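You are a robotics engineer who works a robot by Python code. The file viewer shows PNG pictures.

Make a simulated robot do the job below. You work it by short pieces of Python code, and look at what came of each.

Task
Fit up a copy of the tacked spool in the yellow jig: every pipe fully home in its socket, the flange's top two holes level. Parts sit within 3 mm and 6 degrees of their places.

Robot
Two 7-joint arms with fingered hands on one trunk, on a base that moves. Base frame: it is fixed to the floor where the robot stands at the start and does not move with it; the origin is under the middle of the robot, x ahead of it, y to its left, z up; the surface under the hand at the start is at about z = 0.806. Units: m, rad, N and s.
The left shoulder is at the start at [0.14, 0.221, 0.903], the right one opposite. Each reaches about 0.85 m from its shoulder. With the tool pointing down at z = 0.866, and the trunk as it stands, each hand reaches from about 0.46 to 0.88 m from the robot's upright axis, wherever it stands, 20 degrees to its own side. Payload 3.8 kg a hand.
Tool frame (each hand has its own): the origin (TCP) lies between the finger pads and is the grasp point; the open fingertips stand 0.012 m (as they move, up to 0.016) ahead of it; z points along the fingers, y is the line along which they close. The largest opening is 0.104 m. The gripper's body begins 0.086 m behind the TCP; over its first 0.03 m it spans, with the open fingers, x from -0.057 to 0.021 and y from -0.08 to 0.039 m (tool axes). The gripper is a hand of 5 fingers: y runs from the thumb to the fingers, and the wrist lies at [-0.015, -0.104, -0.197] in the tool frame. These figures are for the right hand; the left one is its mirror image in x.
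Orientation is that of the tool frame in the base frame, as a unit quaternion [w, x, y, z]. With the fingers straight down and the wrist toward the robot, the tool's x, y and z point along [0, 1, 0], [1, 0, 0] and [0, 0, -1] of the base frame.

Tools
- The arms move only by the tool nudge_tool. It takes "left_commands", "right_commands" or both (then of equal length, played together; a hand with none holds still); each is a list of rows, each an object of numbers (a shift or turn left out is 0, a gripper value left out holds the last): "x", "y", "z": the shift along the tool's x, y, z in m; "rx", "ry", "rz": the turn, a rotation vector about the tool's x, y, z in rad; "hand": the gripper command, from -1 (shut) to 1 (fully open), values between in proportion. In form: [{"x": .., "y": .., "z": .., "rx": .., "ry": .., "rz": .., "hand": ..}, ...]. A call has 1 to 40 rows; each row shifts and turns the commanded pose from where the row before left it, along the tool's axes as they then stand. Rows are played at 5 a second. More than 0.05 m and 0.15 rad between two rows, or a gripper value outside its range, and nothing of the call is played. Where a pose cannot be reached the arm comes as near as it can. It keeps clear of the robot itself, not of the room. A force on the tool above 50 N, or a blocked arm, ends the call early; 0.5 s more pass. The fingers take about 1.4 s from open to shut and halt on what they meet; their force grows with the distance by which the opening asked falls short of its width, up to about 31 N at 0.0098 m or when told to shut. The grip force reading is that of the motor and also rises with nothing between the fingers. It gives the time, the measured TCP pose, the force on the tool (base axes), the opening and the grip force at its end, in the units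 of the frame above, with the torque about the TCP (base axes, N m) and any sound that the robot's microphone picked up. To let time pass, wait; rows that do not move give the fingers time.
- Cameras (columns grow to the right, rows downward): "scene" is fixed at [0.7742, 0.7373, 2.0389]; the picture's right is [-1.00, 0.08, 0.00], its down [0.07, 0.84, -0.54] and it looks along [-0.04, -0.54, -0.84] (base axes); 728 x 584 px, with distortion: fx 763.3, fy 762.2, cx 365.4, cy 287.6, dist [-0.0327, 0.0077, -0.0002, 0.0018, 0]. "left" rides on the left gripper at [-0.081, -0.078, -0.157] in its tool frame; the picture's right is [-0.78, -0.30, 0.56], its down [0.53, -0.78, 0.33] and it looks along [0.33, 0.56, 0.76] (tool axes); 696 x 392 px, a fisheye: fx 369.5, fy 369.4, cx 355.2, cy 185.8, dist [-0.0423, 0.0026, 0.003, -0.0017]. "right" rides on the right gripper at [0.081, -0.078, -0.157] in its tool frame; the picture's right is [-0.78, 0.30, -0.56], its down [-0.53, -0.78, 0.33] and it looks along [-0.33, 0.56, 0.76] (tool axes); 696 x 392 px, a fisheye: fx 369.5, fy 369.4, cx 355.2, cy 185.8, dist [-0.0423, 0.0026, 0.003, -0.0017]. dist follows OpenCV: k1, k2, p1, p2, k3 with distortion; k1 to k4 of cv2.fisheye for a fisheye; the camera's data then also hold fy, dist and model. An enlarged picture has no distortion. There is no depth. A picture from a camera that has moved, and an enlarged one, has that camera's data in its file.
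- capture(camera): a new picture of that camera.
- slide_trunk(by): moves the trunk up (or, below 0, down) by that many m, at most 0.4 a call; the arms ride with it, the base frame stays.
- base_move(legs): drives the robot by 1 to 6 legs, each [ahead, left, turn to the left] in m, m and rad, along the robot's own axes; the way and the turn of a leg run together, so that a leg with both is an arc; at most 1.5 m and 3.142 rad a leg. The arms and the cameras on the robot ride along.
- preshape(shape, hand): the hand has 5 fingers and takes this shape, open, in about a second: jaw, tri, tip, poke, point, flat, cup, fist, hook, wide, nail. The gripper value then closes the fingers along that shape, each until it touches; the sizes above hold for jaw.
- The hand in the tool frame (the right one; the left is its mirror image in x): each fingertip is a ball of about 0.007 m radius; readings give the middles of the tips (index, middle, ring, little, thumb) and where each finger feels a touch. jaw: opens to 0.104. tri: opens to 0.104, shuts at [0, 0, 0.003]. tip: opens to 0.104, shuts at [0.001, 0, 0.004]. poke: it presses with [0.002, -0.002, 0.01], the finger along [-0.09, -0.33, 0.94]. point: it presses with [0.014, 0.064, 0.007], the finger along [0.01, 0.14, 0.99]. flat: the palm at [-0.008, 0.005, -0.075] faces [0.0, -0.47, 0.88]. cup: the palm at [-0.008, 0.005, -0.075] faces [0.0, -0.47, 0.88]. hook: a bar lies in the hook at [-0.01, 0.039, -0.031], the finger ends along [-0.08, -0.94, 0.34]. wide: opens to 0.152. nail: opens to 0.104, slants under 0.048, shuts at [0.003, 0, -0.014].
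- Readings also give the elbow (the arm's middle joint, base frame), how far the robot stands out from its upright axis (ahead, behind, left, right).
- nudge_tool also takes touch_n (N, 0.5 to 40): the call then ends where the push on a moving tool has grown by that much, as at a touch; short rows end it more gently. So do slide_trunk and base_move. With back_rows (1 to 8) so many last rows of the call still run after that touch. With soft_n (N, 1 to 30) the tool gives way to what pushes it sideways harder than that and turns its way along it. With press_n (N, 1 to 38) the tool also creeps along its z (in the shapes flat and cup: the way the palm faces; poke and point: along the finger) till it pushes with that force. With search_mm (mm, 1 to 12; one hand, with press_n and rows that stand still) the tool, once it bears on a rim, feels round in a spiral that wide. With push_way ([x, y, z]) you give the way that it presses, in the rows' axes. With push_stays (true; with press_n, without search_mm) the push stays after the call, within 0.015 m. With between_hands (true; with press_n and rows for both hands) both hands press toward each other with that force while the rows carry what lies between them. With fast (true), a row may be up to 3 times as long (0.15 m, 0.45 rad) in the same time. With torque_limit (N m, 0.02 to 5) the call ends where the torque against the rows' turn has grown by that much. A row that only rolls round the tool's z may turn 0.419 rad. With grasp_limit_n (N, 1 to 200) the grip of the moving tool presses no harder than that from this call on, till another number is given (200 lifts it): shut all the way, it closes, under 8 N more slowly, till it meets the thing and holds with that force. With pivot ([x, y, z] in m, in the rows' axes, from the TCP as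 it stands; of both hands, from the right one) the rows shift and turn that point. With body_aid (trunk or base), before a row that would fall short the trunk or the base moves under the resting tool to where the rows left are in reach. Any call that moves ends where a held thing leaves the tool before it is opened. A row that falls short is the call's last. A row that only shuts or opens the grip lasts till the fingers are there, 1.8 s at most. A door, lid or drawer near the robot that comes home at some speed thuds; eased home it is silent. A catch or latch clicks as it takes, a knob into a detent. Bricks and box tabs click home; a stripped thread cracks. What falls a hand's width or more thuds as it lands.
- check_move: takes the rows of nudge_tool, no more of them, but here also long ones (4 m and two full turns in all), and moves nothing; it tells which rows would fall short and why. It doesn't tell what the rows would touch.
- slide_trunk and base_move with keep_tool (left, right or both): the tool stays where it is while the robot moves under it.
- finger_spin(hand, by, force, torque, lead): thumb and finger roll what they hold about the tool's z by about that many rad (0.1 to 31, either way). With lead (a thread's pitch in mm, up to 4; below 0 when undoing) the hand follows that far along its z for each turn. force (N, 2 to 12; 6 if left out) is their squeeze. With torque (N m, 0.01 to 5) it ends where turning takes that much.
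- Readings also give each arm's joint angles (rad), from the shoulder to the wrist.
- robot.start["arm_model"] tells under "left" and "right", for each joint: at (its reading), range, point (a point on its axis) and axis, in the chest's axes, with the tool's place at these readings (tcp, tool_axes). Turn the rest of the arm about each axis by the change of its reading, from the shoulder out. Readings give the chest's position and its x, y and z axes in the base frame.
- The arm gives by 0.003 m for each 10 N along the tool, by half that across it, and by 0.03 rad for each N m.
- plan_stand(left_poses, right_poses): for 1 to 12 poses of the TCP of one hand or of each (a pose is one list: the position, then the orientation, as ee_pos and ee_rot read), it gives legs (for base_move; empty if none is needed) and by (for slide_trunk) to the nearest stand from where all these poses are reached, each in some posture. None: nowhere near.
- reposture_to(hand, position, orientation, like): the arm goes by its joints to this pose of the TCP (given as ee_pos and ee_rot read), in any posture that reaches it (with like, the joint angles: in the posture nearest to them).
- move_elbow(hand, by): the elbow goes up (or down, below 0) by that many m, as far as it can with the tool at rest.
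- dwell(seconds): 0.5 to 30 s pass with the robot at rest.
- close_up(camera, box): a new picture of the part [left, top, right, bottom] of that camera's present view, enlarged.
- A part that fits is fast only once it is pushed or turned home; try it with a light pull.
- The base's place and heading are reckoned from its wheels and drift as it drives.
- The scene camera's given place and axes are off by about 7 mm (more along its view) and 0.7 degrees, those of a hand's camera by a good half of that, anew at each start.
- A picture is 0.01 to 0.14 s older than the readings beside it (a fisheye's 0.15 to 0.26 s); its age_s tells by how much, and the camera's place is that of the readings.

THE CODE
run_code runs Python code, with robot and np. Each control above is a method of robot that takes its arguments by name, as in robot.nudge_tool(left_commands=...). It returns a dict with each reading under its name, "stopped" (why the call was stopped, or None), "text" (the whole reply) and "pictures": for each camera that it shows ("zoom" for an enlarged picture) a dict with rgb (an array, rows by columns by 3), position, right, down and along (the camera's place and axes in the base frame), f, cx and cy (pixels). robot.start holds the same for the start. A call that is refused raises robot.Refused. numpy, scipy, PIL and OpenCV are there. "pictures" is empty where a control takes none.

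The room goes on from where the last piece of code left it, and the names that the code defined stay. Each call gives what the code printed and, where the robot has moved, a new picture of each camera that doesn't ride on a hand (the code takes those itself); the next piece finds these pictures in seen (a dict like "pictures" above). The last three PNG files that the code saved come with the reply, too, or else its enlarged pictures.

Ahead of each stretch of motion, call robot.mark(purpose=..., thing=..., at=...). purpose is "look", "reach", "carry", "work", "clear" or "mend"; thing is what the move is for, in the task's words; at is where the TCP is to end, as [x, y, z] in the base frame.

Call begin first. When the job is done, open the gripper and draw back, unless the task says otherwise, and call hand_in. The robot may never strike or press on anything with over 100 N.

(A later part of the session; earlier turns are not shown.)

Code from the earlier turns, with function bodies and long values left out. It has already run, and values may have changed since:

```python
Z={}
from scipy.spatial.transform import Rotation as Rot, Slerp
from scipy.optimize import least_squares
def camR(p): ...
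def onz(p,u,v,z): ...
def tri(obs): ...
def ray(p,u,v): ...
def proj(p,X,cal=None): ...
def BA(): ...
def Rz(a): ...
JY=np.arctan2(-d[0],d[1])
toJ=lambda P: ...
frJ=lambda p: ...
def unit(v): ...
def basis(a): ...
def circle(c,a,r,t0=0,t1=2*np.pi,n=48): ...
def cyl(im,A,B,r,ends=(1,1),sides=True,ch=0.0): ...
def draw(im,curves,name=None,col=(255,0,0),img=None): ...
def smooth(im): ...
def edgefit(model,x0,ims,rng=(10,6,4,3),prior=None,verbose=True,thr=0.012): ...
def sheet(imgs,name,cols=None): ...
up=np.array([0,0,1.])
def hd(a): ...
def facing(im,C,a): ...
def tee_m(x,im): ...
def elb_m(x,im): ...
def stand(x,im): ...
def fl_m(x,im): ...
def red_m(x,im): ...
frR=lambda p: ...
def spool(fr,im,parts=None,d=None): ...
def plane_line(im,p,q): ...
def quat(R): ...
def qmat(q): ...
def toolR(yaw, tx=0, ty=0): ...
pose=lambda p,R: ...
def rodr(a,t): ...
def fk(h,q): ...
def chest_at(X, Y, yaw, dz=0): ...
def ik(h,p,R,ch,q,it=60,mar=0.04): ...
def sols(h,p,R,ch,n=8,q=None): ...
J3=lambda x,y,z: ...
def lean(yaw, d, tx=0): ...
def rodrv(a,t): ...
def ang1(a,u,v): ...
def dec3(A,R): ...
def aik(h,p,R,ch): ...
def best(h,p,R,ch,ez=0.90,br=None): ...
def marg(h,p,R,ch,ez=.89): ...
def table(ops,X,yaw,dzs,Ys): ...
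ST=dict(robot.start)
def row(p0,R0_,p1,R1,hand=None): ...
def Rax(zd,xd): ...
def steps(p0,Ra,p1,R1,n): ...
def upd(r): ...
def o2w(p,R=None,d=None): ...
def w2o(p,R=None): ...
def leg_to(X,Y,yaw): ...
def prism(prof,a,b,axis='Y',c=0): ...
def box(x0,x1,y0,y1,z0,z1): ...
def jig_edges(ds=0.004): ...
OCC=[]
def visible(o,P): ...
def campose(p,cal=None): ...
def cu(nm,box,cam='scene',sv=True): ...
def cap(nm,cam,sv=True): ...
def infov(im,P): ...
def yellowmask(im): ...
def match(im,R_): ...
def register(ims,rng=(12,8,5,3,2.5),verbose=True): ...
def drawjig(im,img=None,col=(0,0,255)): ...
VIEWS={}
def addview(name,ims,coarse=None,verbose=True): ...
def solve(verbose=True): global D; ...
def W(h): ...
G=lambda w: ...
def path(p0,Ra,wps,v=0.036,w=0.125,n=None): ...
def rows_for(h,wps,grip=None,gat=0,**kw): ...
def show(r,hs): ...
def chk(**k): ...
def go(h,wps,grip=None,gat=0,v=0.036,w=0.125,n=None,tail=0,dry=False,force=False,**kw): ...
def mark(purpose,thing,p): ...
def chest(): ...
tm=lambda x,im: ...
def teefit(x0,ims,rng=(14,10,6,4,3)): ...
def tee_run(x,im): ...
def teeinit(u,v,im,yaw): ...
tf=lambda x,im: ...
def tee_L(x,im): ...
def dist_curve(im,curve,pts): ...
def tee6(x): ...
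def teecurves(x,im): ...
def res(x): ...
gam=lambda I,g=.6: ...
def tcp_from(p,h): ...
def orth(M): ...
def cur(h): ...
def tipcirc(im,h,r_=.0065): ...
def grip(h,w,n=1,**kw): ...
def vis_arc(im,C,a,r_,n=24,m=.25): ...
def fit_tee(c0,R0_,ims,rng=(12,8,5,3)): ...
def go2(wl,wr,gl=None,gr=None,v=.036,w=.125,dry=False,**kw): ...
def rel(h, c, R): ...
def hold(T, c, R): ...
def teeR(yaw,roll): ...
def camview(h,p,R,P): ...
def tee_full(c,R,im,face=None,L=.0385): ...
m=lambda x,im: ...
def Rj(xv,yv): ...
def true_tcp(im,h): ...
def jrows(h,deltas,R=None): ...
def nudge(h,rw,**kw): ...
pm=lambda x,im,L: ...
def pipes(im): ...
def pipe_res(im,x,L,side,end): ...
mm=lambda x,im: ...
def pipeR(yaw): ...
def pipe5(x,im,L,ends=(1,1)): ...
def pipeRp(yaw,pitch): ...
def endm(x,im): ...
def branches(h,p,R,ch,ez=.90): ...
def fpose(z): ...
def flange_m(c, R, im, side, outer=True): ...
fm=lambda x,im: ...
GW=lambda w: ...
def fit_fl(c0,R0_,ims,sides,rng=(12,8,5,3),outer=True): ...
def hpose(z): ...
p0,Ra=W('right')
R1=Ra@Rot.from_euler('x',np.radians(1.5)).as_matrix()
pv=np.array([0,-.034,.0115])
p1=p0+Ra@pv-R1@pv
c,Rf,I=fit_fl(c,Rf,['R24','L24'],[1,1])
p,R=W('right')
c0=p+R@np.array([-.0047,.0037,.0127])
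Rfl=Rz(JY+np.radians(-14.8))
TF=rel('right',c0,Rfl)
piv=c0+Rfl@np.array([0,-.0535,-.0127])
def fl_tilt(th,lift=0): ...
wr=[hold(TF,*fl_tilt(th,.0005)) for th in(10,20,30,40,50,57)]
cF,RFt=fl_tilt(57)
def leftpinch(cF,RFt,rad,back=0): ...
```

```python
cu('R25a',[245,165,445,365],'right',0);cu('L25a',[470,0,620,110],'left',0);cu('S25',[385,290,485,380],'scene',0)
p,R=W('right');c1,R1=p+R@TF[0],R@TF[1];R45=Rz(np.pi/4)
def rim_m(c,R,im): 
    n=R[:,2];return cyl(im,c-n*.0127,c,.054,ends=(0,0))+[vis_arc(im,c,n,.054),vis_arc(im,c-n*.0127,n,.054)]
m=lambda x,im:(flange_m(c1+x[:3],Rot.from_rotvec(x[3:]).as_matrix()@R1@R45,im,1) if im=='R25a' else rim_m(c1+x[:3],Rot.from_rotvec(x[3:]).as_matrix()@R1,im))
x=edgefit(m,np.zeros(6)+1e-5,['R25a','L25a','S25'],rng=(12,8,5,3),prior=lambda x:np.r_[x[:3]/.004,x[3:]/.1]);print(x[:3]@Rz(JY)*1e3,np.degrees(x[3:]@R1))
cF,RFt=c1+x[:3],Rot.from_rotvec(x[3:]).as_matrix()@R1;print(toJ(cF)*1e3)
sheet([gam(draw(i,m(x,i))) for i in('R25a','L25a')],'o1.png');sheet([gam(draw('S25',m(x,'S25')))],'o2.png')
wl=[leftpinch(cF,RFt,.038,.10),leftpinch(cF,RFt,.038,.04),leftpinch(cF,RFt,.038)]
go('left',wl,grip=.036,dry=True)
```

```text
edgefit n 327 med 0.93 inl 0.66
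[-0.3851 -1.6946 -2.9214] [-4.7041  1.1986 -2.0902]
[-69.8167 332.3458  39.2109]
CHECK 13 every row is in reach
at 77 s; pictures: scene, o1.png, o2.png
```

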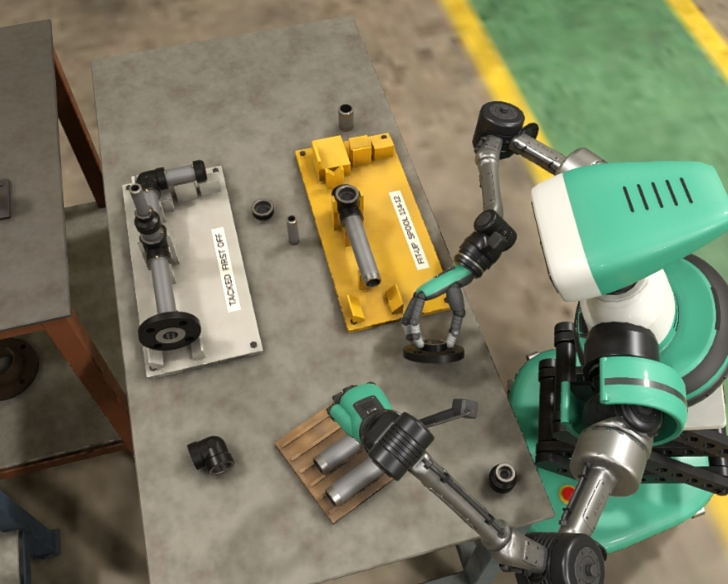

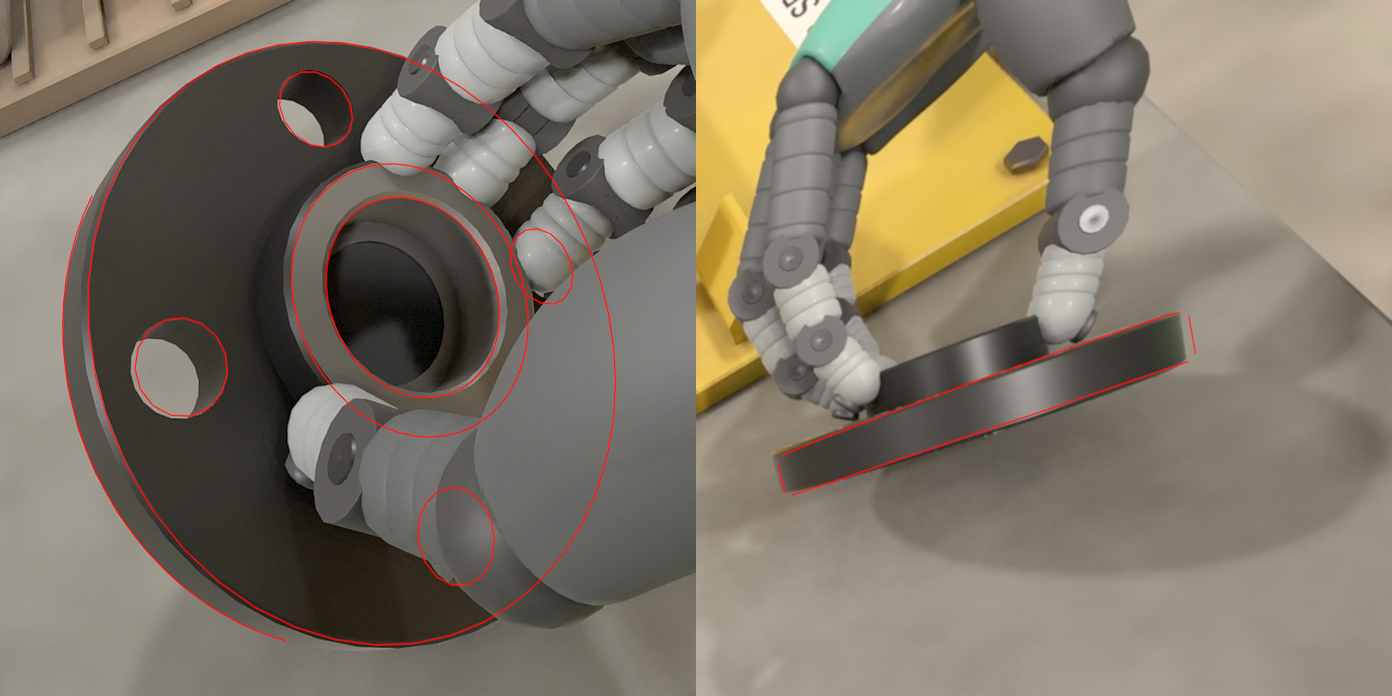

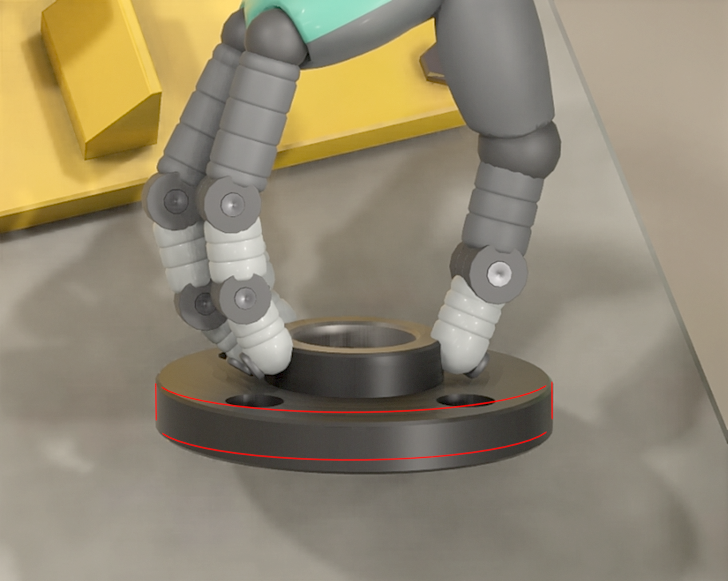

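```python
wl=[leftpinch(cF,RFt,.038,.10),leftpinch(cF,RFt,.038,.045)]
mark('reach','flange',leftpinch(cF,RFt,.038)[0])
r=go('left',wl,grip=.040,gat=1,tail=2)
cap('L26','left',0);cu('L26a',[270,140,540,392],'left',0);cu('R26a',[195,130,445,380],'right',0)
print(ST['right_ft_force'],ST.get('right_touch'))
sheet([gam(draw('L26a',flange_m(cF,RFt@R45,'L26a',-1))),gam(draw('R26a',flange_m(cF,RFt@R45,'R26a',1)))],'o1.png')
```

```text
t 80.2 stopped None
left J [-55.  387.7 106. ] y [-0.18  -0.768  0.615] z [-0.193 -0.586 -0.787] F [-0.1  0.   0.1] M [-0.   -0.01  0.04] open 0.0402 gf 0.1
   q [2.068, 1.653, -1.243, 2.152, 2.831, -1.044, -1.014] elbow [-193.  817.  100.] 
   tips [[-5.3, 26.6, 4.1], [10.9, 27.0, 3.3], [27.9, 28.5, 1.3], [43.0, 30.1, -12.4], [-0.3, -28.3, 3.0]]
  > left_mean force: [0.01, -0.07, 0.09]
  > right_mean force: [-0.04, -0.02, -9.07]
  > right_touch: [[0.0045, 0.0258, 0.0037], [-0.0099, 0.026, 0.004], [-0.0245, 0.0179, 0.0004], -, [-0.0004, -0.0199, 0.0029]]
  > left joints allow a turn about the tool's z of: [0.175, -3.316]
   err [-0.7  0.8  1.3] rot [0.12 0.12 0.1 ]
[0.7, 0.2, -8.2] [[0.0045, 0.0258, 0.0037], [-0.0099, 0.026, 0.004], [-0.0245, 0.0179, 0.0004], None, [-0.0004, -0.0199, 0.0029]]
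at 80 s; pictures: scene, o1.png
```

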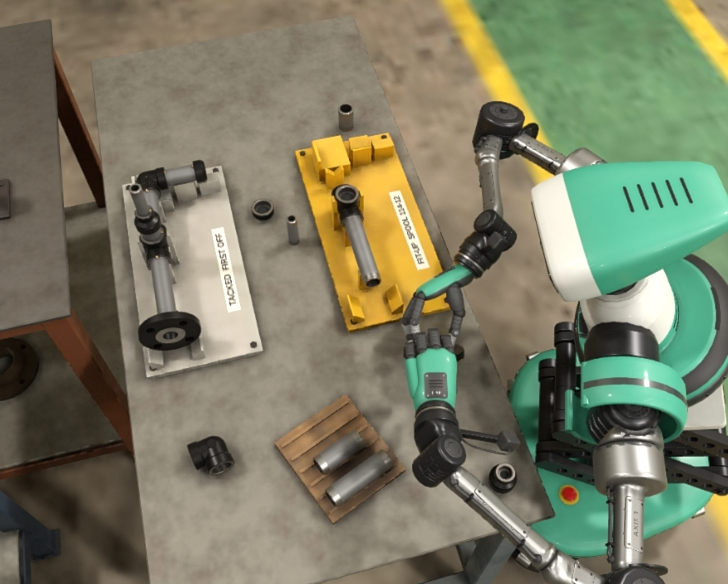

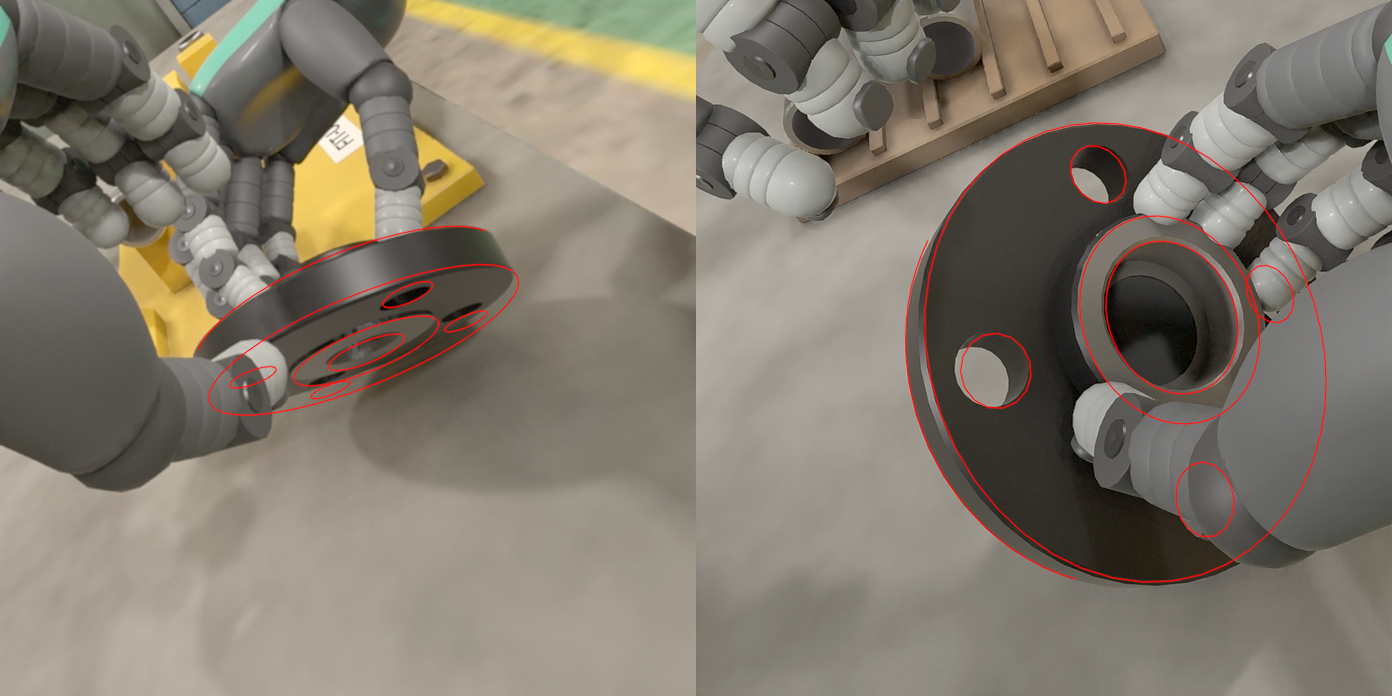

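```python
c2,R2,I=fit_fl(cF,RFt@Rot.from_euler('x',-.04).as_matrix()@R45,['L26a'],[-1],rng=(8,5,3,3));R2=R2@R45.T
print((c2-cF)@RFt*1e3,np.degrees(Rot.from_matrix(RFt.T@R2).as_rotvec()))
c3,R3,I3=fit_fl(cF,RFt@R45,['R26a'],[1],rng=(8,5,3,3));R3=R3@R45.T
print((c3-cF)@RFt*1e3,np.degrees(Rot.from_matrix(RFt.T@R3).as_rotvec()))
sheet(I+I3,'o1.png')
```

```text
edgefit n 220 med 0.4 inl 0.88
[-0.1602  2.6508  1.3148] [-4.0343 -1.1615 -1.0736]
  edgefit n 200 med 0.84 inl 0.66
[-0.869   0.1789  2.6678] [-3.6206 -0.6193 -1.5429]
at 80 s; pictures: o1.png
```

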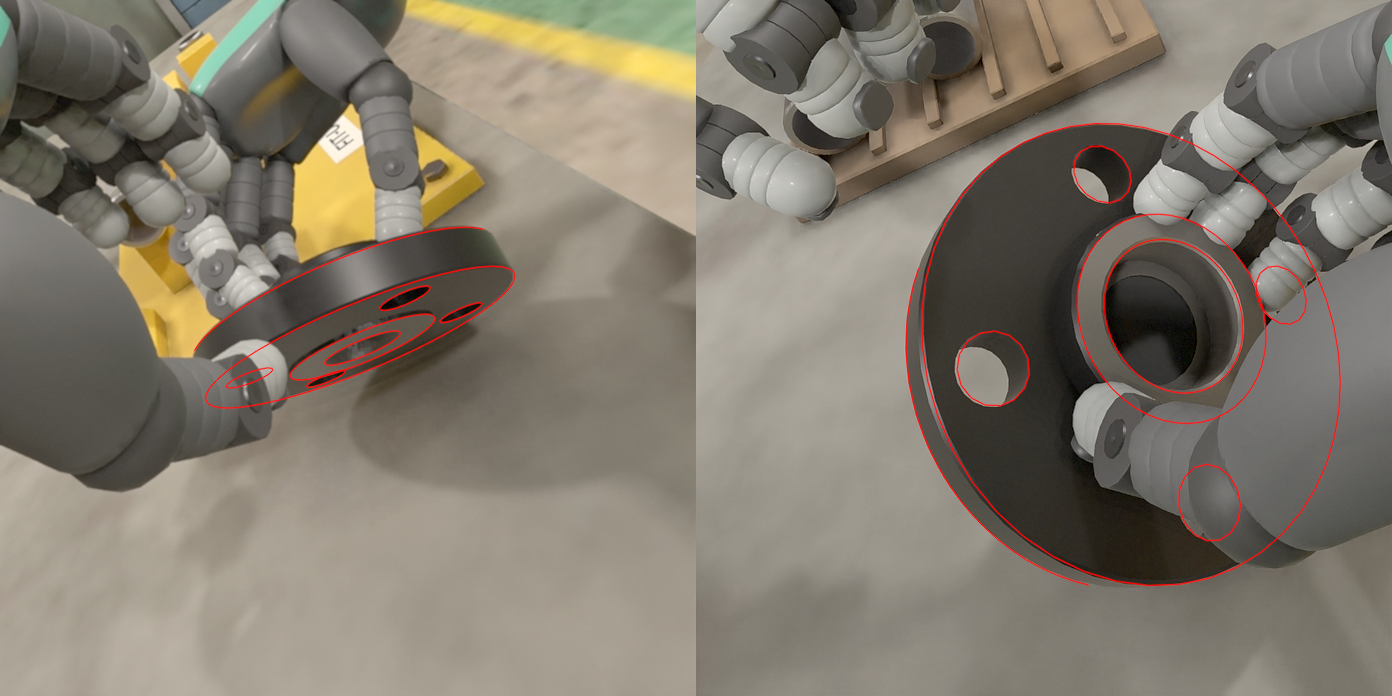

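```python
cF,RFt=c2-R2[:,1]*.0008,R2
wl=[leftpinch(cF,RFt,.038,.025),leftpinch(cF,RFt,.038)]
r=go('left',wl,v=.012,w=.05,tail=1)
if r and 'left_touch' not in r['text']:
    r=nudge('left',[{'hand':-1.},{'x':0.},{'x':0.}]);print(ST['right_ft_force'])
cu('L27a',[270,140,540,392],'left',0);cu('R27a',[195,130,445,380],'right',0)
sheet([gam(draw('L27a',flange_m(cF,RFt@R45,'L27a',-1))),gam(Z['R27a']['rgb'])],'o1.png')
```

```text
t 81.7 stopped None
left J [-62.9 362.7  69.1] y [-0.187 -0.718  0.67 ] z [-0.221 -0.634 -0.741] F [-0.5  0.3 -0.1] M [ 0.03 -0.03 -0.02] open 0.0402 gf 0.0
   q [2.347, 1.639, -1.667, 2.21, 2.873, -0.937, -1.173] elbow [-186.  814.   89.] 
   tips [[-5.3, 26.6, 4.1], [10.9, 27.0, 3.3], [27.9, 28.5, 1.3], [43.0, 30.1, -12.4], [-0.3, -28.3, 3.0]]
  > right_touch: [[0.0037, 0.0249, 0.0031], [-0.0102, 0.0274, 0.0041], [-0.0249, 0.0195, -0.0003], -, [-0.0018, -0.0199, 0.0029]]
  > left joints allow a turn about the tool's z of: [0.0, -0.873]
   err [-1.1  0.3 -0.3] rot [ 0.06 -0.08  0.1 ]
t 83.8 stopped None
left J [-63.  362.9  69.3] y [-0.188 -0.718  0.67 ] z [-0.221 -0.634 -0.741] F [-0.6  0.5  0.3] M [-0.02 -0.05 -0.06] open 0.0082 gf 30.6
   q [2.349, 1.639, -1.667, 2.21, 2.875, -0.939, -1.175] elbow [-186.  814.   89.] 
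   tips [[-4.1, 8.2, 4.4], [11.7, 7.7, 4.5], [27.2, 7.2, -0.5], [41.3, 4.8, -11.8], [0.6, -15.0, 1.6]]
  > left_mean force: [-0.1, -0.16, 0.08]
  > left_touch: [[-0.0036, 0.0032, 0.0042], [0.0111, 0.0043, 0.0042], [0.0274, 0.0028, -0.0001], -, [0.0001, -0.0095, 0.0013]]
  > right_mean force: [-0.08, 0.15, -8.94]
  > right_touch: [[0.0041, 0.0255, 0.0041], [-0.0111, 0.0271, 0.0045], [-0.0245, 0.0192, -0.0006], -, [-0.0014, -0.0201, 0.0034]]
  > left joints allow a turn about the tool's z of: [0.0, -0.873]
[0.5, 0.0, -9.5]
at 84 s; pictures: scene, o1.png
```

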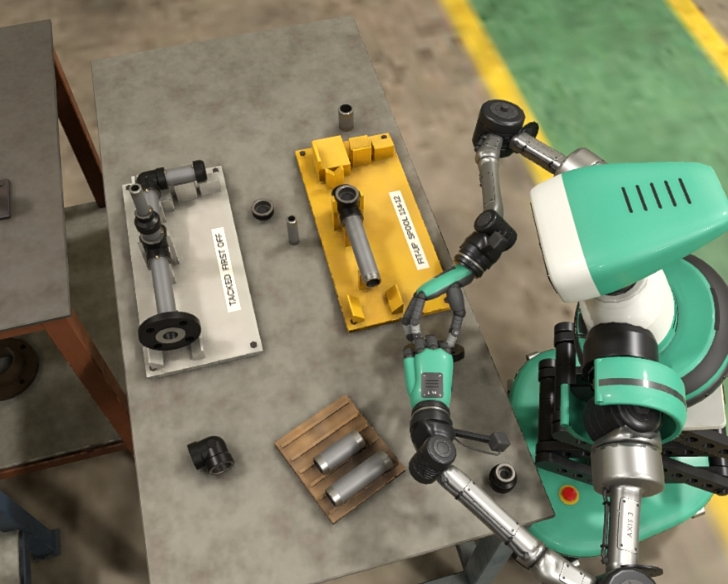

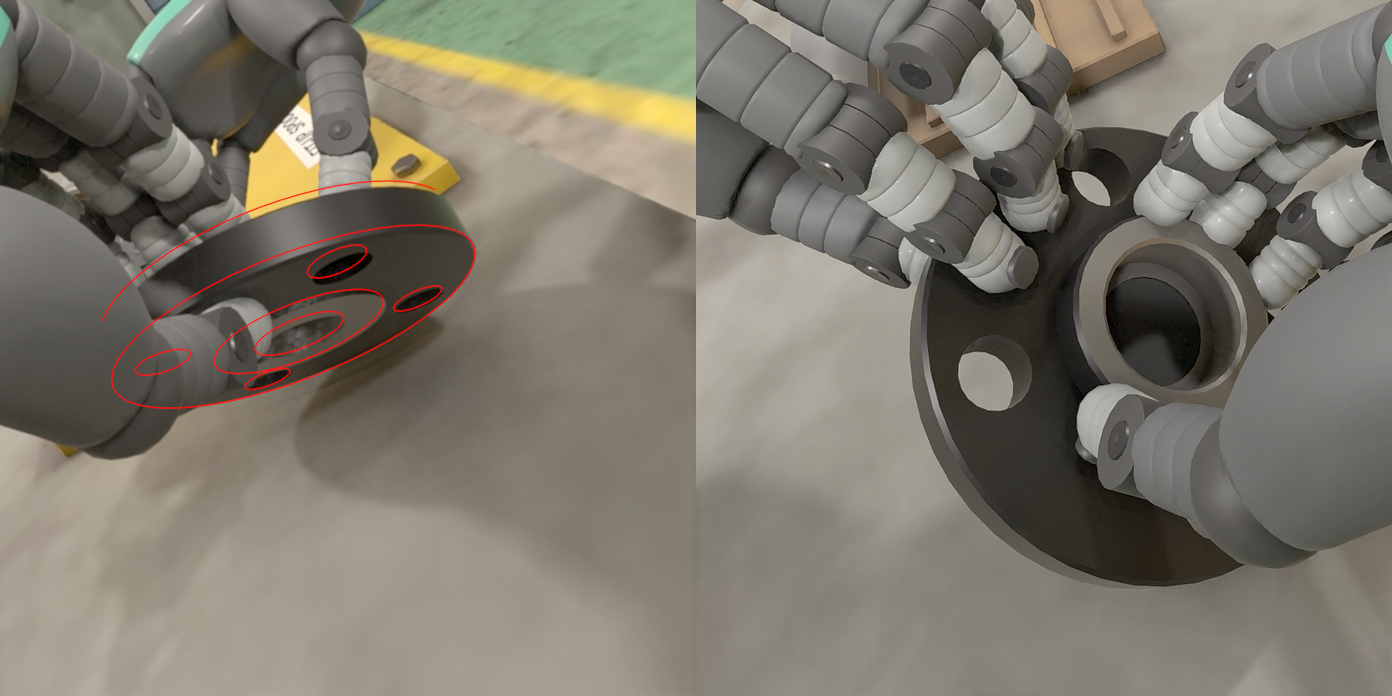

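```python
mark('clear','flange',J3(-150,-40,210))
r=nudge('right',[{'hand':GW(.064)},dict(z=-.008),dict(z=-.016),dict(z=-.022),dict(z=-.016),dict(x=0.)]);show(r,['left'])
cu('L28a',[270,140,540,392],'left',0);cu('R28a',[195,130,445,380],'right',0)
c2,R2,I=fit_fl(cF,RFt@R45,['L28a'],[-1],rng=(14,8,5,3));R2=R2@R45.T
print((c2-cF)@RFt*1e3,np.degrees(Rot.from_matrix(RFt.T@R2).as_rotvec()));TL=rel('left',c2,R2);print(TL)
sheet(I+[gam(draw('R28a',flange_m(c2,R2@R45,'R28a',1)))],'o1.png')
```

```text
t 87.0 stopped None
right J [-91.6 278.3  87.3] y [ 0.969 -0.241  0.056] z [ 0.232  0.806 -0.544] F [ 0.4 -0.2  0.3] M [-0.02 -0.01 -0.01] open 0.0665 gf 0.1
   q [2.0, 0.948, -1.173, 2.447, -1.991, 0.838, -1.271] elbow [-407. -132.   91.] 
   tips [[6.1, 39.4, 4.1], [-10.8, 39.1, 3.9], [-27.9, 39.5, -0.4], [-42.7, 42.9, -12.2], [-0.6, -39.5, 3.1]]
  > left_touch: [[-0.0056, 0.0037, 0.0045], [0.011, 0.0027, 0.0034], [0.0272, 0.001, -0.0003], -, [0.0002, -0.0114, 0.0028]]
  > right joints allow a turn about the tool's z of: [6.283, -0.698]
t 87.0 stopped None
left J [-63.  363.6  69.6] y [-0.187 -0.718  0.671] z [-0.223 -0.634 -0.74 ] F [-0.4  0.3  0.6] M [-0.01  0.04 -0.01] open 0.0039 gf 31.0
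   q [2.347, 1.639, -1.669, 2.21, 2.873, -0.937, -1.175] elbow [-187.  817.   86.] 
   tips [[-5.0, 8.0, 4.4], [12.2, 7.5, 4.1], [26.5, 7.1, -0.4], [42.3, 3.8, -11.9], [-0.8, -15.2, 3.4]]
  > left_touch: [[-0.0056, 0.0037, 0.0045], [0.011, 0.0027, 0.0034], [0.0272, 0.001, -0.0003], -, [0.0002, -0.0114, 0.0028]]
  > right joints allow a turn about the tool's z of: [6.283, -0.698]
  edgefit n 212 med 0.42 inl 0.83
[-0.0794 -0.1313 -1.9066] [0.1    4.1079 0.1865]
(array([0.0034, 0.003 , 0.0422]), array([[ 0.9975, -0.0027,  0.0713],
       [-0.0713,  0.0017,  0.9975],
       [-0.0028, -1.    ,  0.0015]]))
at 87 s; pictures: scene, o1.png
```

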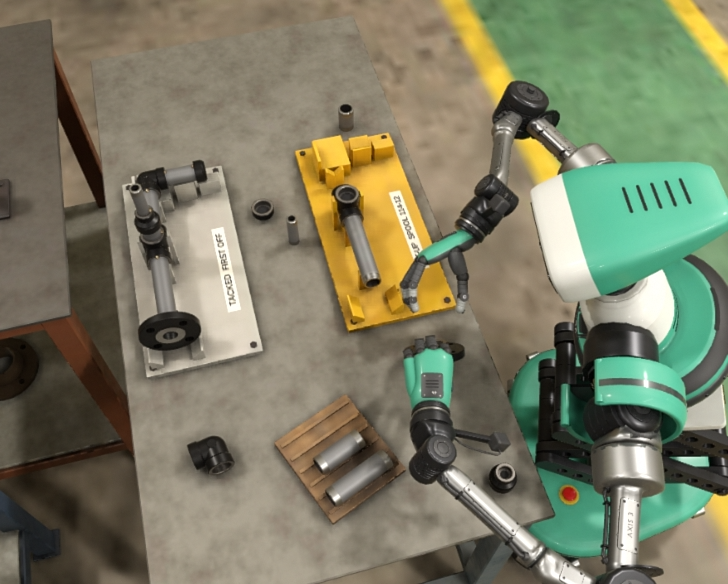

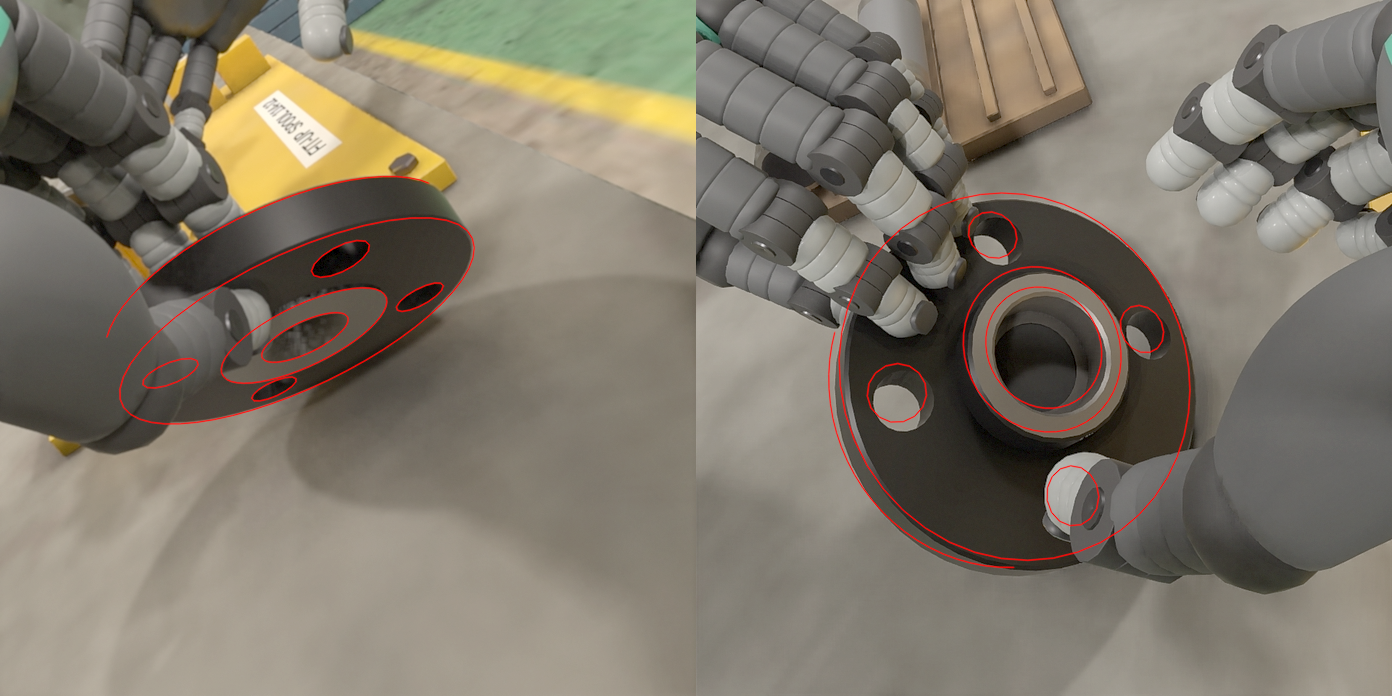

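```python
def flR(head,tilt): return Rz(JY+np.radians(head))@Rot.from_euler('x',np.radians(tilt)).as_matrix()
cF,RFt=c2,R2;h0=np.degrees(np.arctan2(RFt[1,0],RFt[0,0])-JY);t0=np.degrees(np.arccos(RFt[2,2]));print(h0,t0,toJ(cF)*1e3,'clock',np.degrees(np.arcsin(RFt[2,0])))
piv=cF+RFt@np.array([0,-.0535,-.0127]);print('pivot',toJ(piv)*1e3)
def flp(head,tilt,d): R_=flR(head,tilt);return piv+np.array(d)@Rz(JY).T/1000+R_@np.array([0,.0535,.0127]),R_
wl=[hold(TL,*flp(h0+2,62,(0,0,3))),hold(TL,*flp(h0+6,78,(6,0,12))),hold(TL,J3(-35,268,78),flR(-4,90)),hold(TL,J3(0,228,76),flR(0,90)),hold(TL,J3(0,206,70),flR(0,90))]
p0,Ra=W('right')
wr=[(J3(-125,190,150),lean(-14,-38)),(J3(-160,50,190),lean(-12,-10))]
n=18
a,_=rows_for('left',wl,n=n);b,_=rows_for('right',wr,n=12);b+=[{'x':0.}]*(len(a)-len(b));a+=[{'x':0.}]*2;b+=[{'x':0.}]*2
t=chk(left_commands=a,right_commands=b);print(len(a),t)
if t.startswith('every'):
    mark('carry','flange',hold(TL,J3(0,202,60),flR(0,90))[0])
    r=upd(robot.nudge_tool(left_commands=a,right_commands=b));show(r,['left','right'])
    cap('L29','left');cap('R29','right')
```

```text
-13.600843910972033 48.31145345785878 [-69.6281 333.7369  40.147 ] clock -4.9936648579914555
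pivot [-79.891  309.2     -7.9795]
20 every row is in reach
t 91.3 stopped None
left J [ -2.  208.7 113. ] y [-0.068 -0.998  0.002] z [ 0.    -0.002 -1.   ] F [ 0.4 -0.2 -9.1] M [-0.06 -0.03  0.05] open 0.0028 gf 31.1
   q [2.569, 0.705, -1.59, 1.655, 2.135, -1.211, -0.223] elbow [-56. 617. 210.] 
   tips [[-5.7, 7.1, 3.6], [12.3, 7.4, 2.6], [27.7, 5.3, -1.3], [42.3, 3.8, -11.9], [-0.4, -15.0, 3.6]]
right J [-159.1   48.3  189.9] y [ 0.978 -0.207  0.001] z [ 0.037  0.175 -0.984] F [0.  0.2 0.2] M [0.03 0.   0.01] open 0.0665 gf 0.0
   q [2.419, 1.077, -1.016, 1.997, -1.374, 1.709, -2.274] elbow [-464. -136.  165.] 
   tips [[6.1, 39.4, 4.1], [-10.8, 39.1, 3.9], [-27.9, 39.5, -0.4], [-42.7, 42.9, -12.2], [-0.6, -39.5, 3.1]]
  > left_mean force: [0.0, -0.5, -8.99]
  > left_touch: [[-0.0071, 0.0026, 0.004], [0.0136, 0.0014, 0.0035], [0.026, 0.0022, 0.0021], -, [-0.0003, -0.0111, 0.0028]]
  > right_mean force: [0.16, 0.11, 0.01]
  > left joints allow a turn about the tool's z of: [1.396, -2.793]
  > right joints allow a turn about the tool's z of: [0.873, -0.698]
at 91 s; pictures: scene, L29.png, R29.png
```

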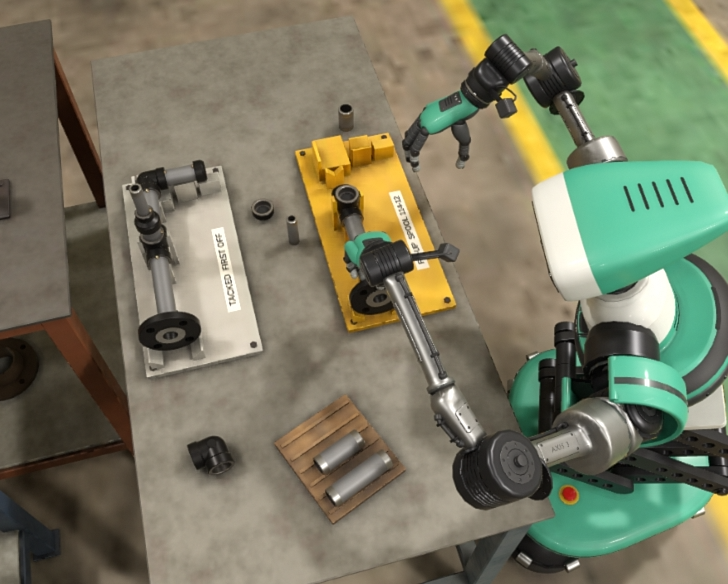

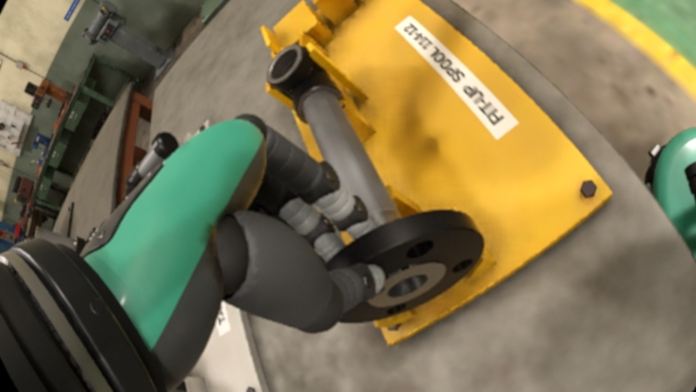

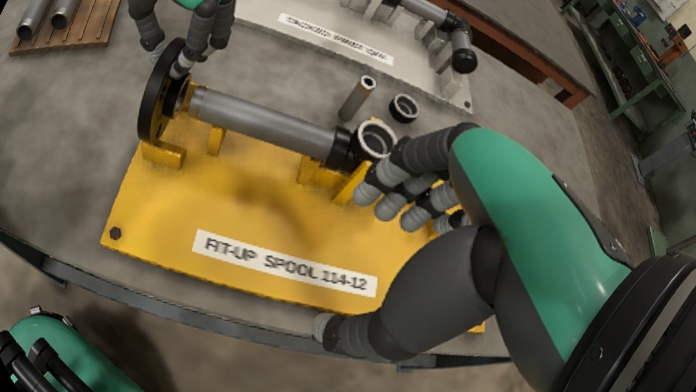

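```python
cu('L29a',[320,180,520,360],'left',0);cu('L29b',[330,0,630,280],'left',0);cu('R29a',[120,25,250,175],'right',0);cu('R29b',[95,130,400,330],'right',0);cu('S29',[325,245,435,333],'scene',0)
OCC[:]=[(np.array([0,-.03,.06]),np.array([0,.03,.06]),.026),(np.array([0,0,.06]),np.array([0,0,.09]),.026),(np.array([0,.05,.06]),np.array([0,.18,.06]),.019)]
OCC+=[(np.array([sx*.03,.212,.07+sz*.03]),np.array([sx*.03,.212,.071+sz*.03]),.026) for sx in(-1,0,1) for sz in(-1,0,1)]
addview('L29',['L29a','L29b'],'L29');addview('R29',['R29a','R29b'],'R29');solve()
print('tcp by picture',toJ(true_tcp('L29a','left')[0])*1e3,'by readings',toJ(W('left')[0])*1e3)
p,R=W('left')
c2,R2,I=fit_fl(p+R@TL[0],R@TL[1]@R45,['L29a','S29','R29a'],[-1,-1,1],rng=(12,8,5,3));R2=R2@R45.T
print(toJ(c2)*1e3,'rot err',np.degrees(Rot.from_matrix(R2@flR(0,90).T).as_rotvec()@Rz(JY)))
sheet(I[:2],'o1.png');sheet(I[2:],'o2.png')
```

```text
['L29a', 'L29b'] n 418 med 0.51 shift mm [-0.4  1.5 -0.7] rot deg [-0.36 -0.12 -0.02]
['R29a', 'R29b'] n 419 med 0.47 shift mm [-0.8  2.7  0.5] rot deg [-0.25 -0.1  -0.13]
chi2 77.0 90 back 0.01
left [-0.6  0.5  1.7  2.8 -3.5  2.7] +- [0.6 0.5 0.7 1.5 1.4 1.3]
right [-1.6 -2.4  0.7  1.3  6.7  1.8] +- [0.7 0.7 0.8 2.  1.9 1.4]
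stand 1 [-0.4 -1.1 -0.3 -1. ] +- [0.4 0.4 0.7 1.3]
last view noise [-0.2 -0.1  0.1  0.1  0.3 -0.3]
tcp by picture [ -4.0998 210.2302 111.612 ] by readings [ -2.1552 208.6097 112.842 ]
  edgefit n 413 med 1.29 inl 0.54
[ -0.8699 206.3901  74.0126] rot err [ 1.739   4.8108 -1.6757]
at 91 s; pictures: o1.png, o2.png
```

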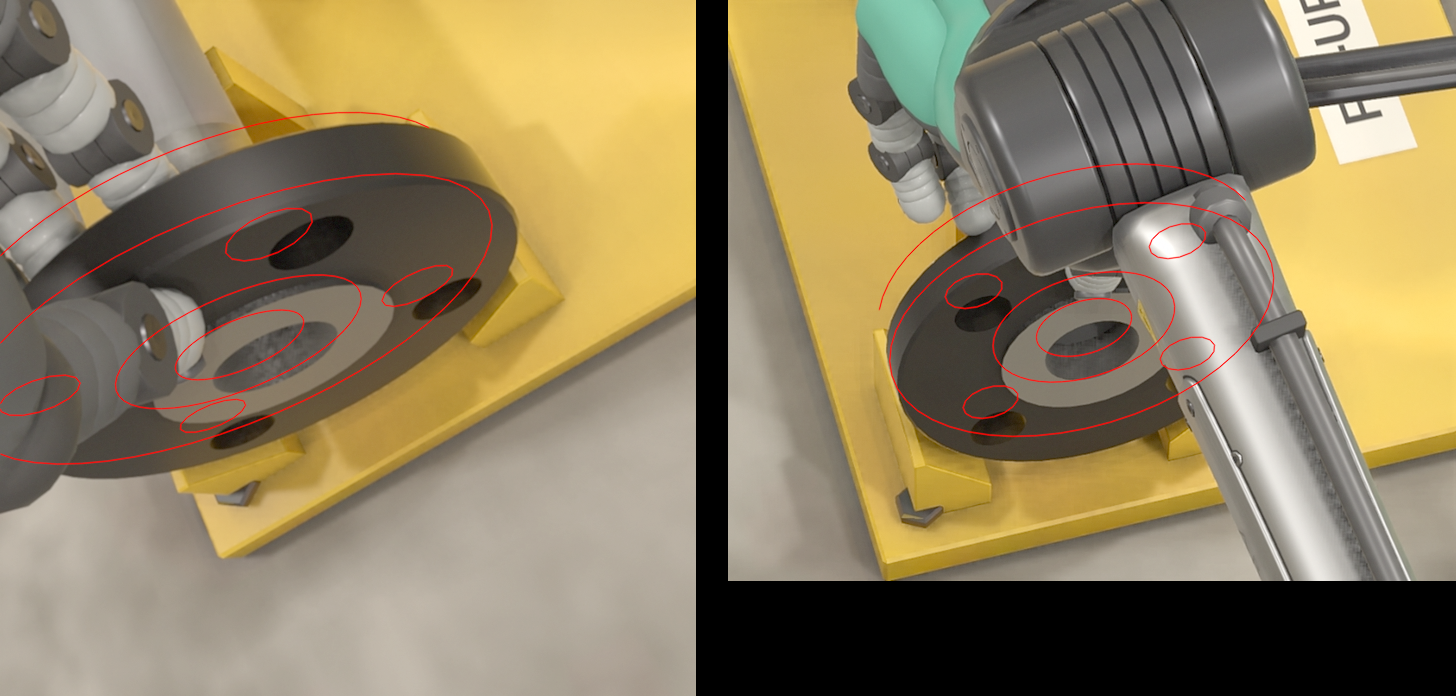

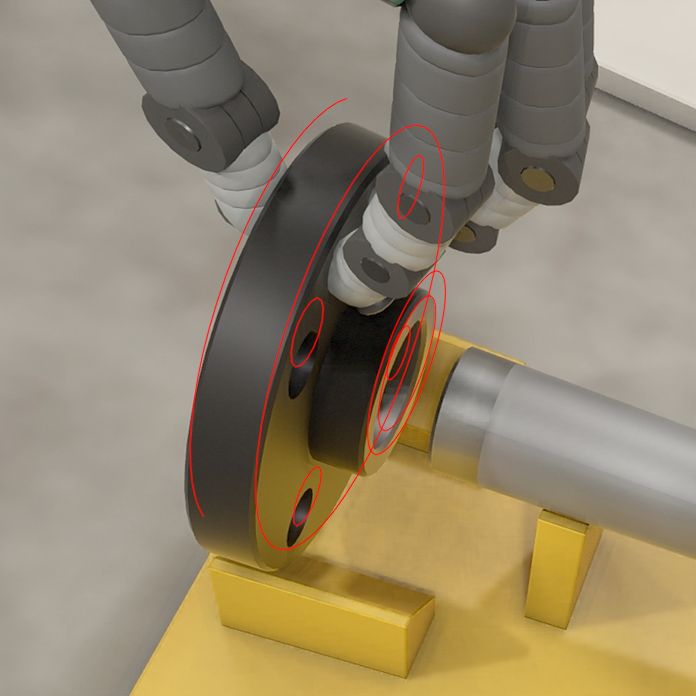

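```python
hp=lambda sx,sz,face=-.0127:np.array([sx*.02807,sz*.02807,face])
pts=[('L29a',np.array([0,0,-.0143]),275,357),('S29',np.array([0,0,-.0143]),364,352),('L29a',hp(-1,1),311,243),('L29a',hp(-1,-1),447,299),('L29a',hp(1,-1),242,431),('S29',hp(1,-1),270,429),('S29',hp(1,1),254,314),('R29a',hp(-1,1,0),304,365),('R29a',hp(-1,-1,0),301,518),('R29a',np.array([0,0,.0115]),398,386)]
def pnp(pts,c0,R0_):
    f=lambda x:np.concatenate([proj(im,c0+x[:3]+Rot.from_rotvec(x[3:]).as_matrix()@R0_@P)-[u,v] for im,P,u,v in pts])
    s=least_squares(f,np.zeros(6),x_scale=1e-3,loss='soft_l1',f_scale=2);print(s.fun.round(1));return c0+s.x[:3],Rot.from_rotvec(s.x[3:]).as_matrix()@R0_
c2,R2=pnp(pts,J3(0,206,70),flR(0,90));print(toJ(c2)*1e3,np.degrees(Rot.from_matrix(R2@flR(0,90).T).as_rotvec()@Rz(JY)))
c2,R2,I=fit_fl(c2,R2@R45,['L29a','S29','R29a'],[-1,-1,1],rng=(6,4,3));R2=R2@R45.T
print(toJ(c2)*1e3,'rot err',np.degrees(Rot.from_matrix(R2@flR(0,90).T).as_rotvec()@Rz(JY)),rel('left',c2,R2))
x=edgefit(endm,[0,.184,.06,.011],['R29a'],rng=(10,5,3),prior=lambda x:[(x[2]-.06)/.0001,x[0]/.0001]);print('pipe end',x*1e3)
sheet(I[:2],'o1.png');sheet([draw('R29a',endm(x,'R29a'),img=I[2])],'o2.png')
```

```text
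[-1.2  0.4 -0.6 -1.1 -3.6  0.3 -3.4 -0.7  0.5  0.7 -0.3 -0.5  1.8  0.9 -1.6  2.6 -0.8  0.8 -1.5  2.2]
[ -2.1947 208.7107  64.4509] [2.8698 3.7501 0.2268]
  edgefit n 626 med 0.93 inl 0.69
[ -2.3189 208.8009  64.6901] rot err [ 3.0525  3.6398 -0.2124] (array([-0.0002, -0.0003,  0.0482]), array([[ 0.9958,  0.0672,  0.0626],
       [-0.0661,  0.0506,  0.9965],
       [ 0.0638, -0.9965,  0.0549]]))
  edgefit n 89 med 0.22 inl 0.94
pipe end [ -0.0045 184.8849  60.7565  11.9784]
at 91 s; pictures: o1.png, o2.png
```

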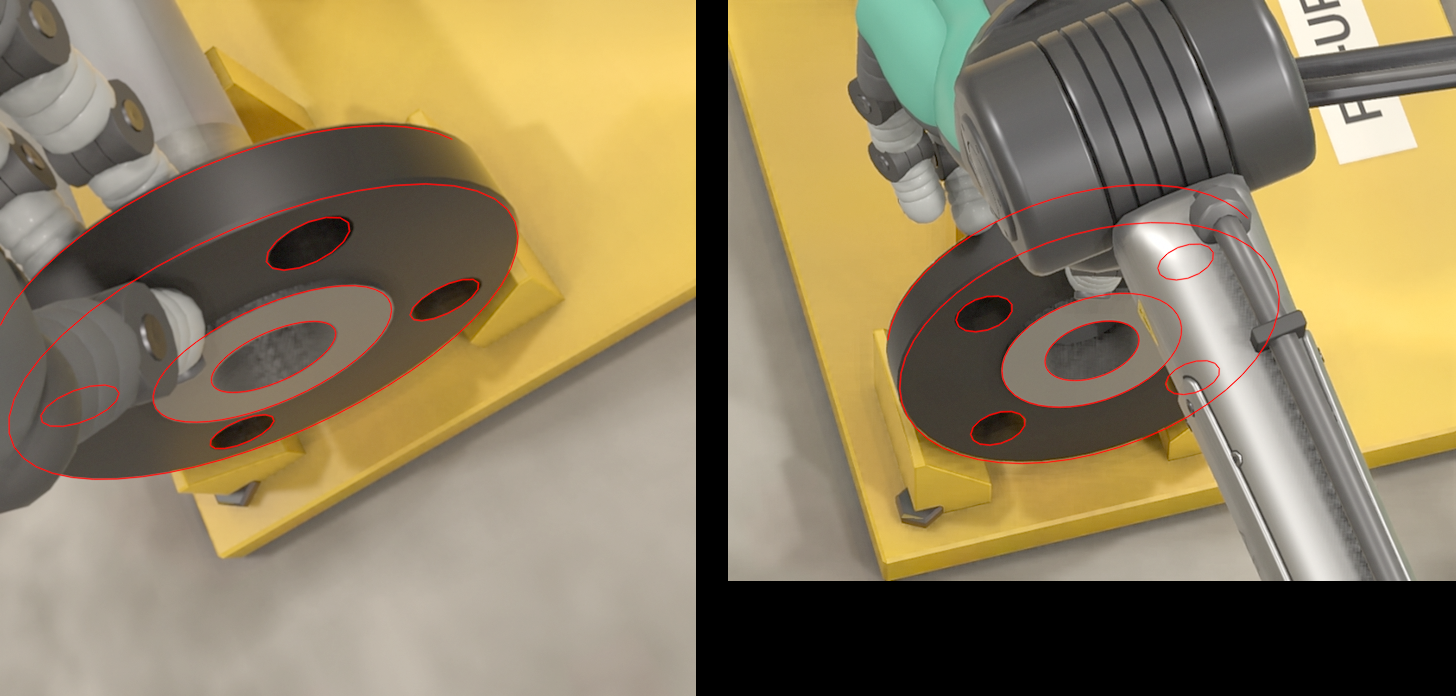

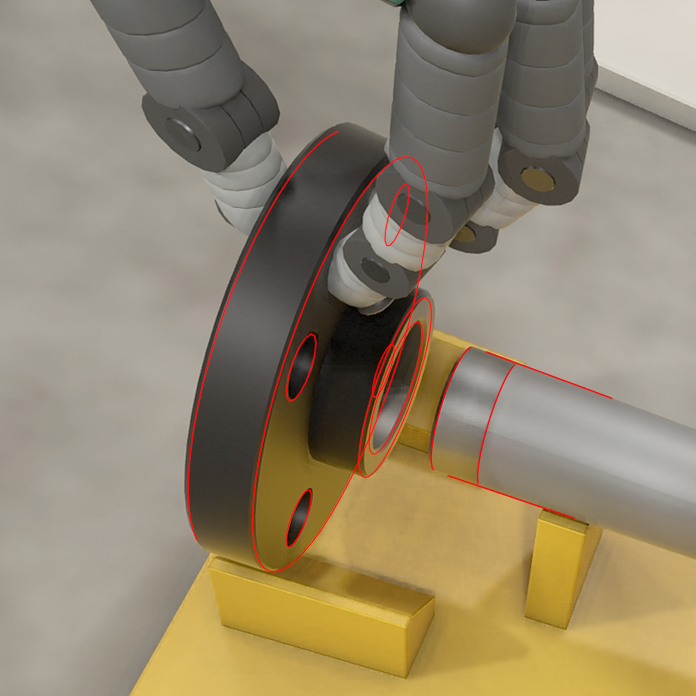

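```python
TL=rel('left',c2,R2)
r=go('left',[hold(TL,J3(0,202.5,62.5),flR(0,90))],v=.004,w=.03)
r=nudge('left',jrows('left',[(0,0,-1)]*6),touch_n=2.5)
r=upd(robot.dwell(seconds=.5));print(r['left_mean force'],r['left_touch'])
def look_flange(tag,c0,R0_,rng=(10,6,4,3)):
    cu('L'+tag+'a',[320,180,520,360],'left',0);cu('L'+tag+'b',[330,0,630,280],'left',0);cap('L'+tag,'left',0);cu('R'+tag+'a',[120,25,250,175],'right',0);cu('S'+tag,[325,245,435,333],'scene',0)
    Z['R'+tag+'a']['true']=Z['R29a']['true'];addview('L'+tag,['L'+tag+'a','L'+tag+'b'],'L'+tag,verbose=False);VIEWS.pop('L'+tag)
    c2,R2,I=fit_fl(c0,R0_@R45,['L'+tag+'a','S'+tag,'R'+tag+'a'],[-1,-1,1],rng=rng);R2=R2@R45.T
    print(toJ(c2)*1e3,'rot err',np.degrees(Rot.from_matrix(R2@flR(0,90).T).as_rotvec()@Rz(JY)))
    sheet([I[0],I[2]],'o1.png');sheet([I[1]],'o2.png');return c2,R2
p,R=W('left');c2,R2=look_flange('30',p+R@TL[0],R@TL[1])
```

```text
t 92.5 stopped None
left J [ -4.7 203.8 110.1] y [-0.07  -0.996  0.051] z [ 0.06  -0.055 -0.997] F [ 0.6 -0.  -8.6] M [-0.05  0.02  0.02] open 0.003 gf 31.0
   q [2.567, 0.742, -1.587, 1.73, 2.077, -1.134, -0.206] elbow [-56. 628. 206.] 
   tips [[-7.8, 7.7, 3.4], [10.2, 7.8, 4.2], [28.0, 7.2, 0.4], [42.3, 3.8, -11.9], [2.1, -14.4, 3.1]]
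  > left_touch: [[-0.0075, 0.0026, 0.0032], [0.0106, 0.0033, 0.0042], [0.0255, 0.0037, 0.0015], -, [0.0019, -0.0099, 0.003]]
  > left joints allow a turn about the tool's z of: [1.571, -2.967]
   err [-1.8 -1.1 -0.4] rot [-0.01  0.19 -0.21]
t 94.0 stopped stopped in row 5 (left hand): the force on the tool changed by as much as was asked; the commanded pose now lies on the row's line, as far along as the tool got
left J [ -4.4 204.5 107.6] y [-0.07  -0.996  0.049] z [ 0.06  -0.054 -0.997] F [ 1.2  0.5 -7.8] M [-0.01 -0.03 -0.01] open 0.0023 gf 30.9
   q [2.562, 0.742, -1.587, 1.731, 2.073, -1.133, -0.206] elbow [-54. 632. 206.] 
   tips [[-5.1, 7.4, 3.8], [13.9, 5.8, 2.1], [26.7, 5.1, -1.0], [42.3, 3.8, -11.9], [0.9, -15.4, 3.4]]
  > left_touch: [[-0.0051, 0.0031, 0.0041], [0.0131, 0.0029, 0.0023], [0.0245, 0.0003, 0.003], -, [0.0012, -0.011, 0.0029]]
  > left joints allow a turn about the tool's z of: [1.571, -2.967]
  > stopped in row 5 (left hand): the force on the tool changed by as much as was asked; the commanded pose now lies on the row's line, as far along as the tool got
[0.96, 0.33, -7.95] [[-0.0046, 0.0032, 0.0035], [0.0097, 0.0025, 0.0034], [0.0251, 0.0012, 0.0026], None, [0.0006, -0.0109, 0.0029]]
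  edgefit n 648 med 0.73 inl 0.74
[ -0.7824 203.4981  60.7281] rot err [ 0.9112  1.3606 -0.2878]
at 94 s; pictures: scene, o1.png, o2.png
```

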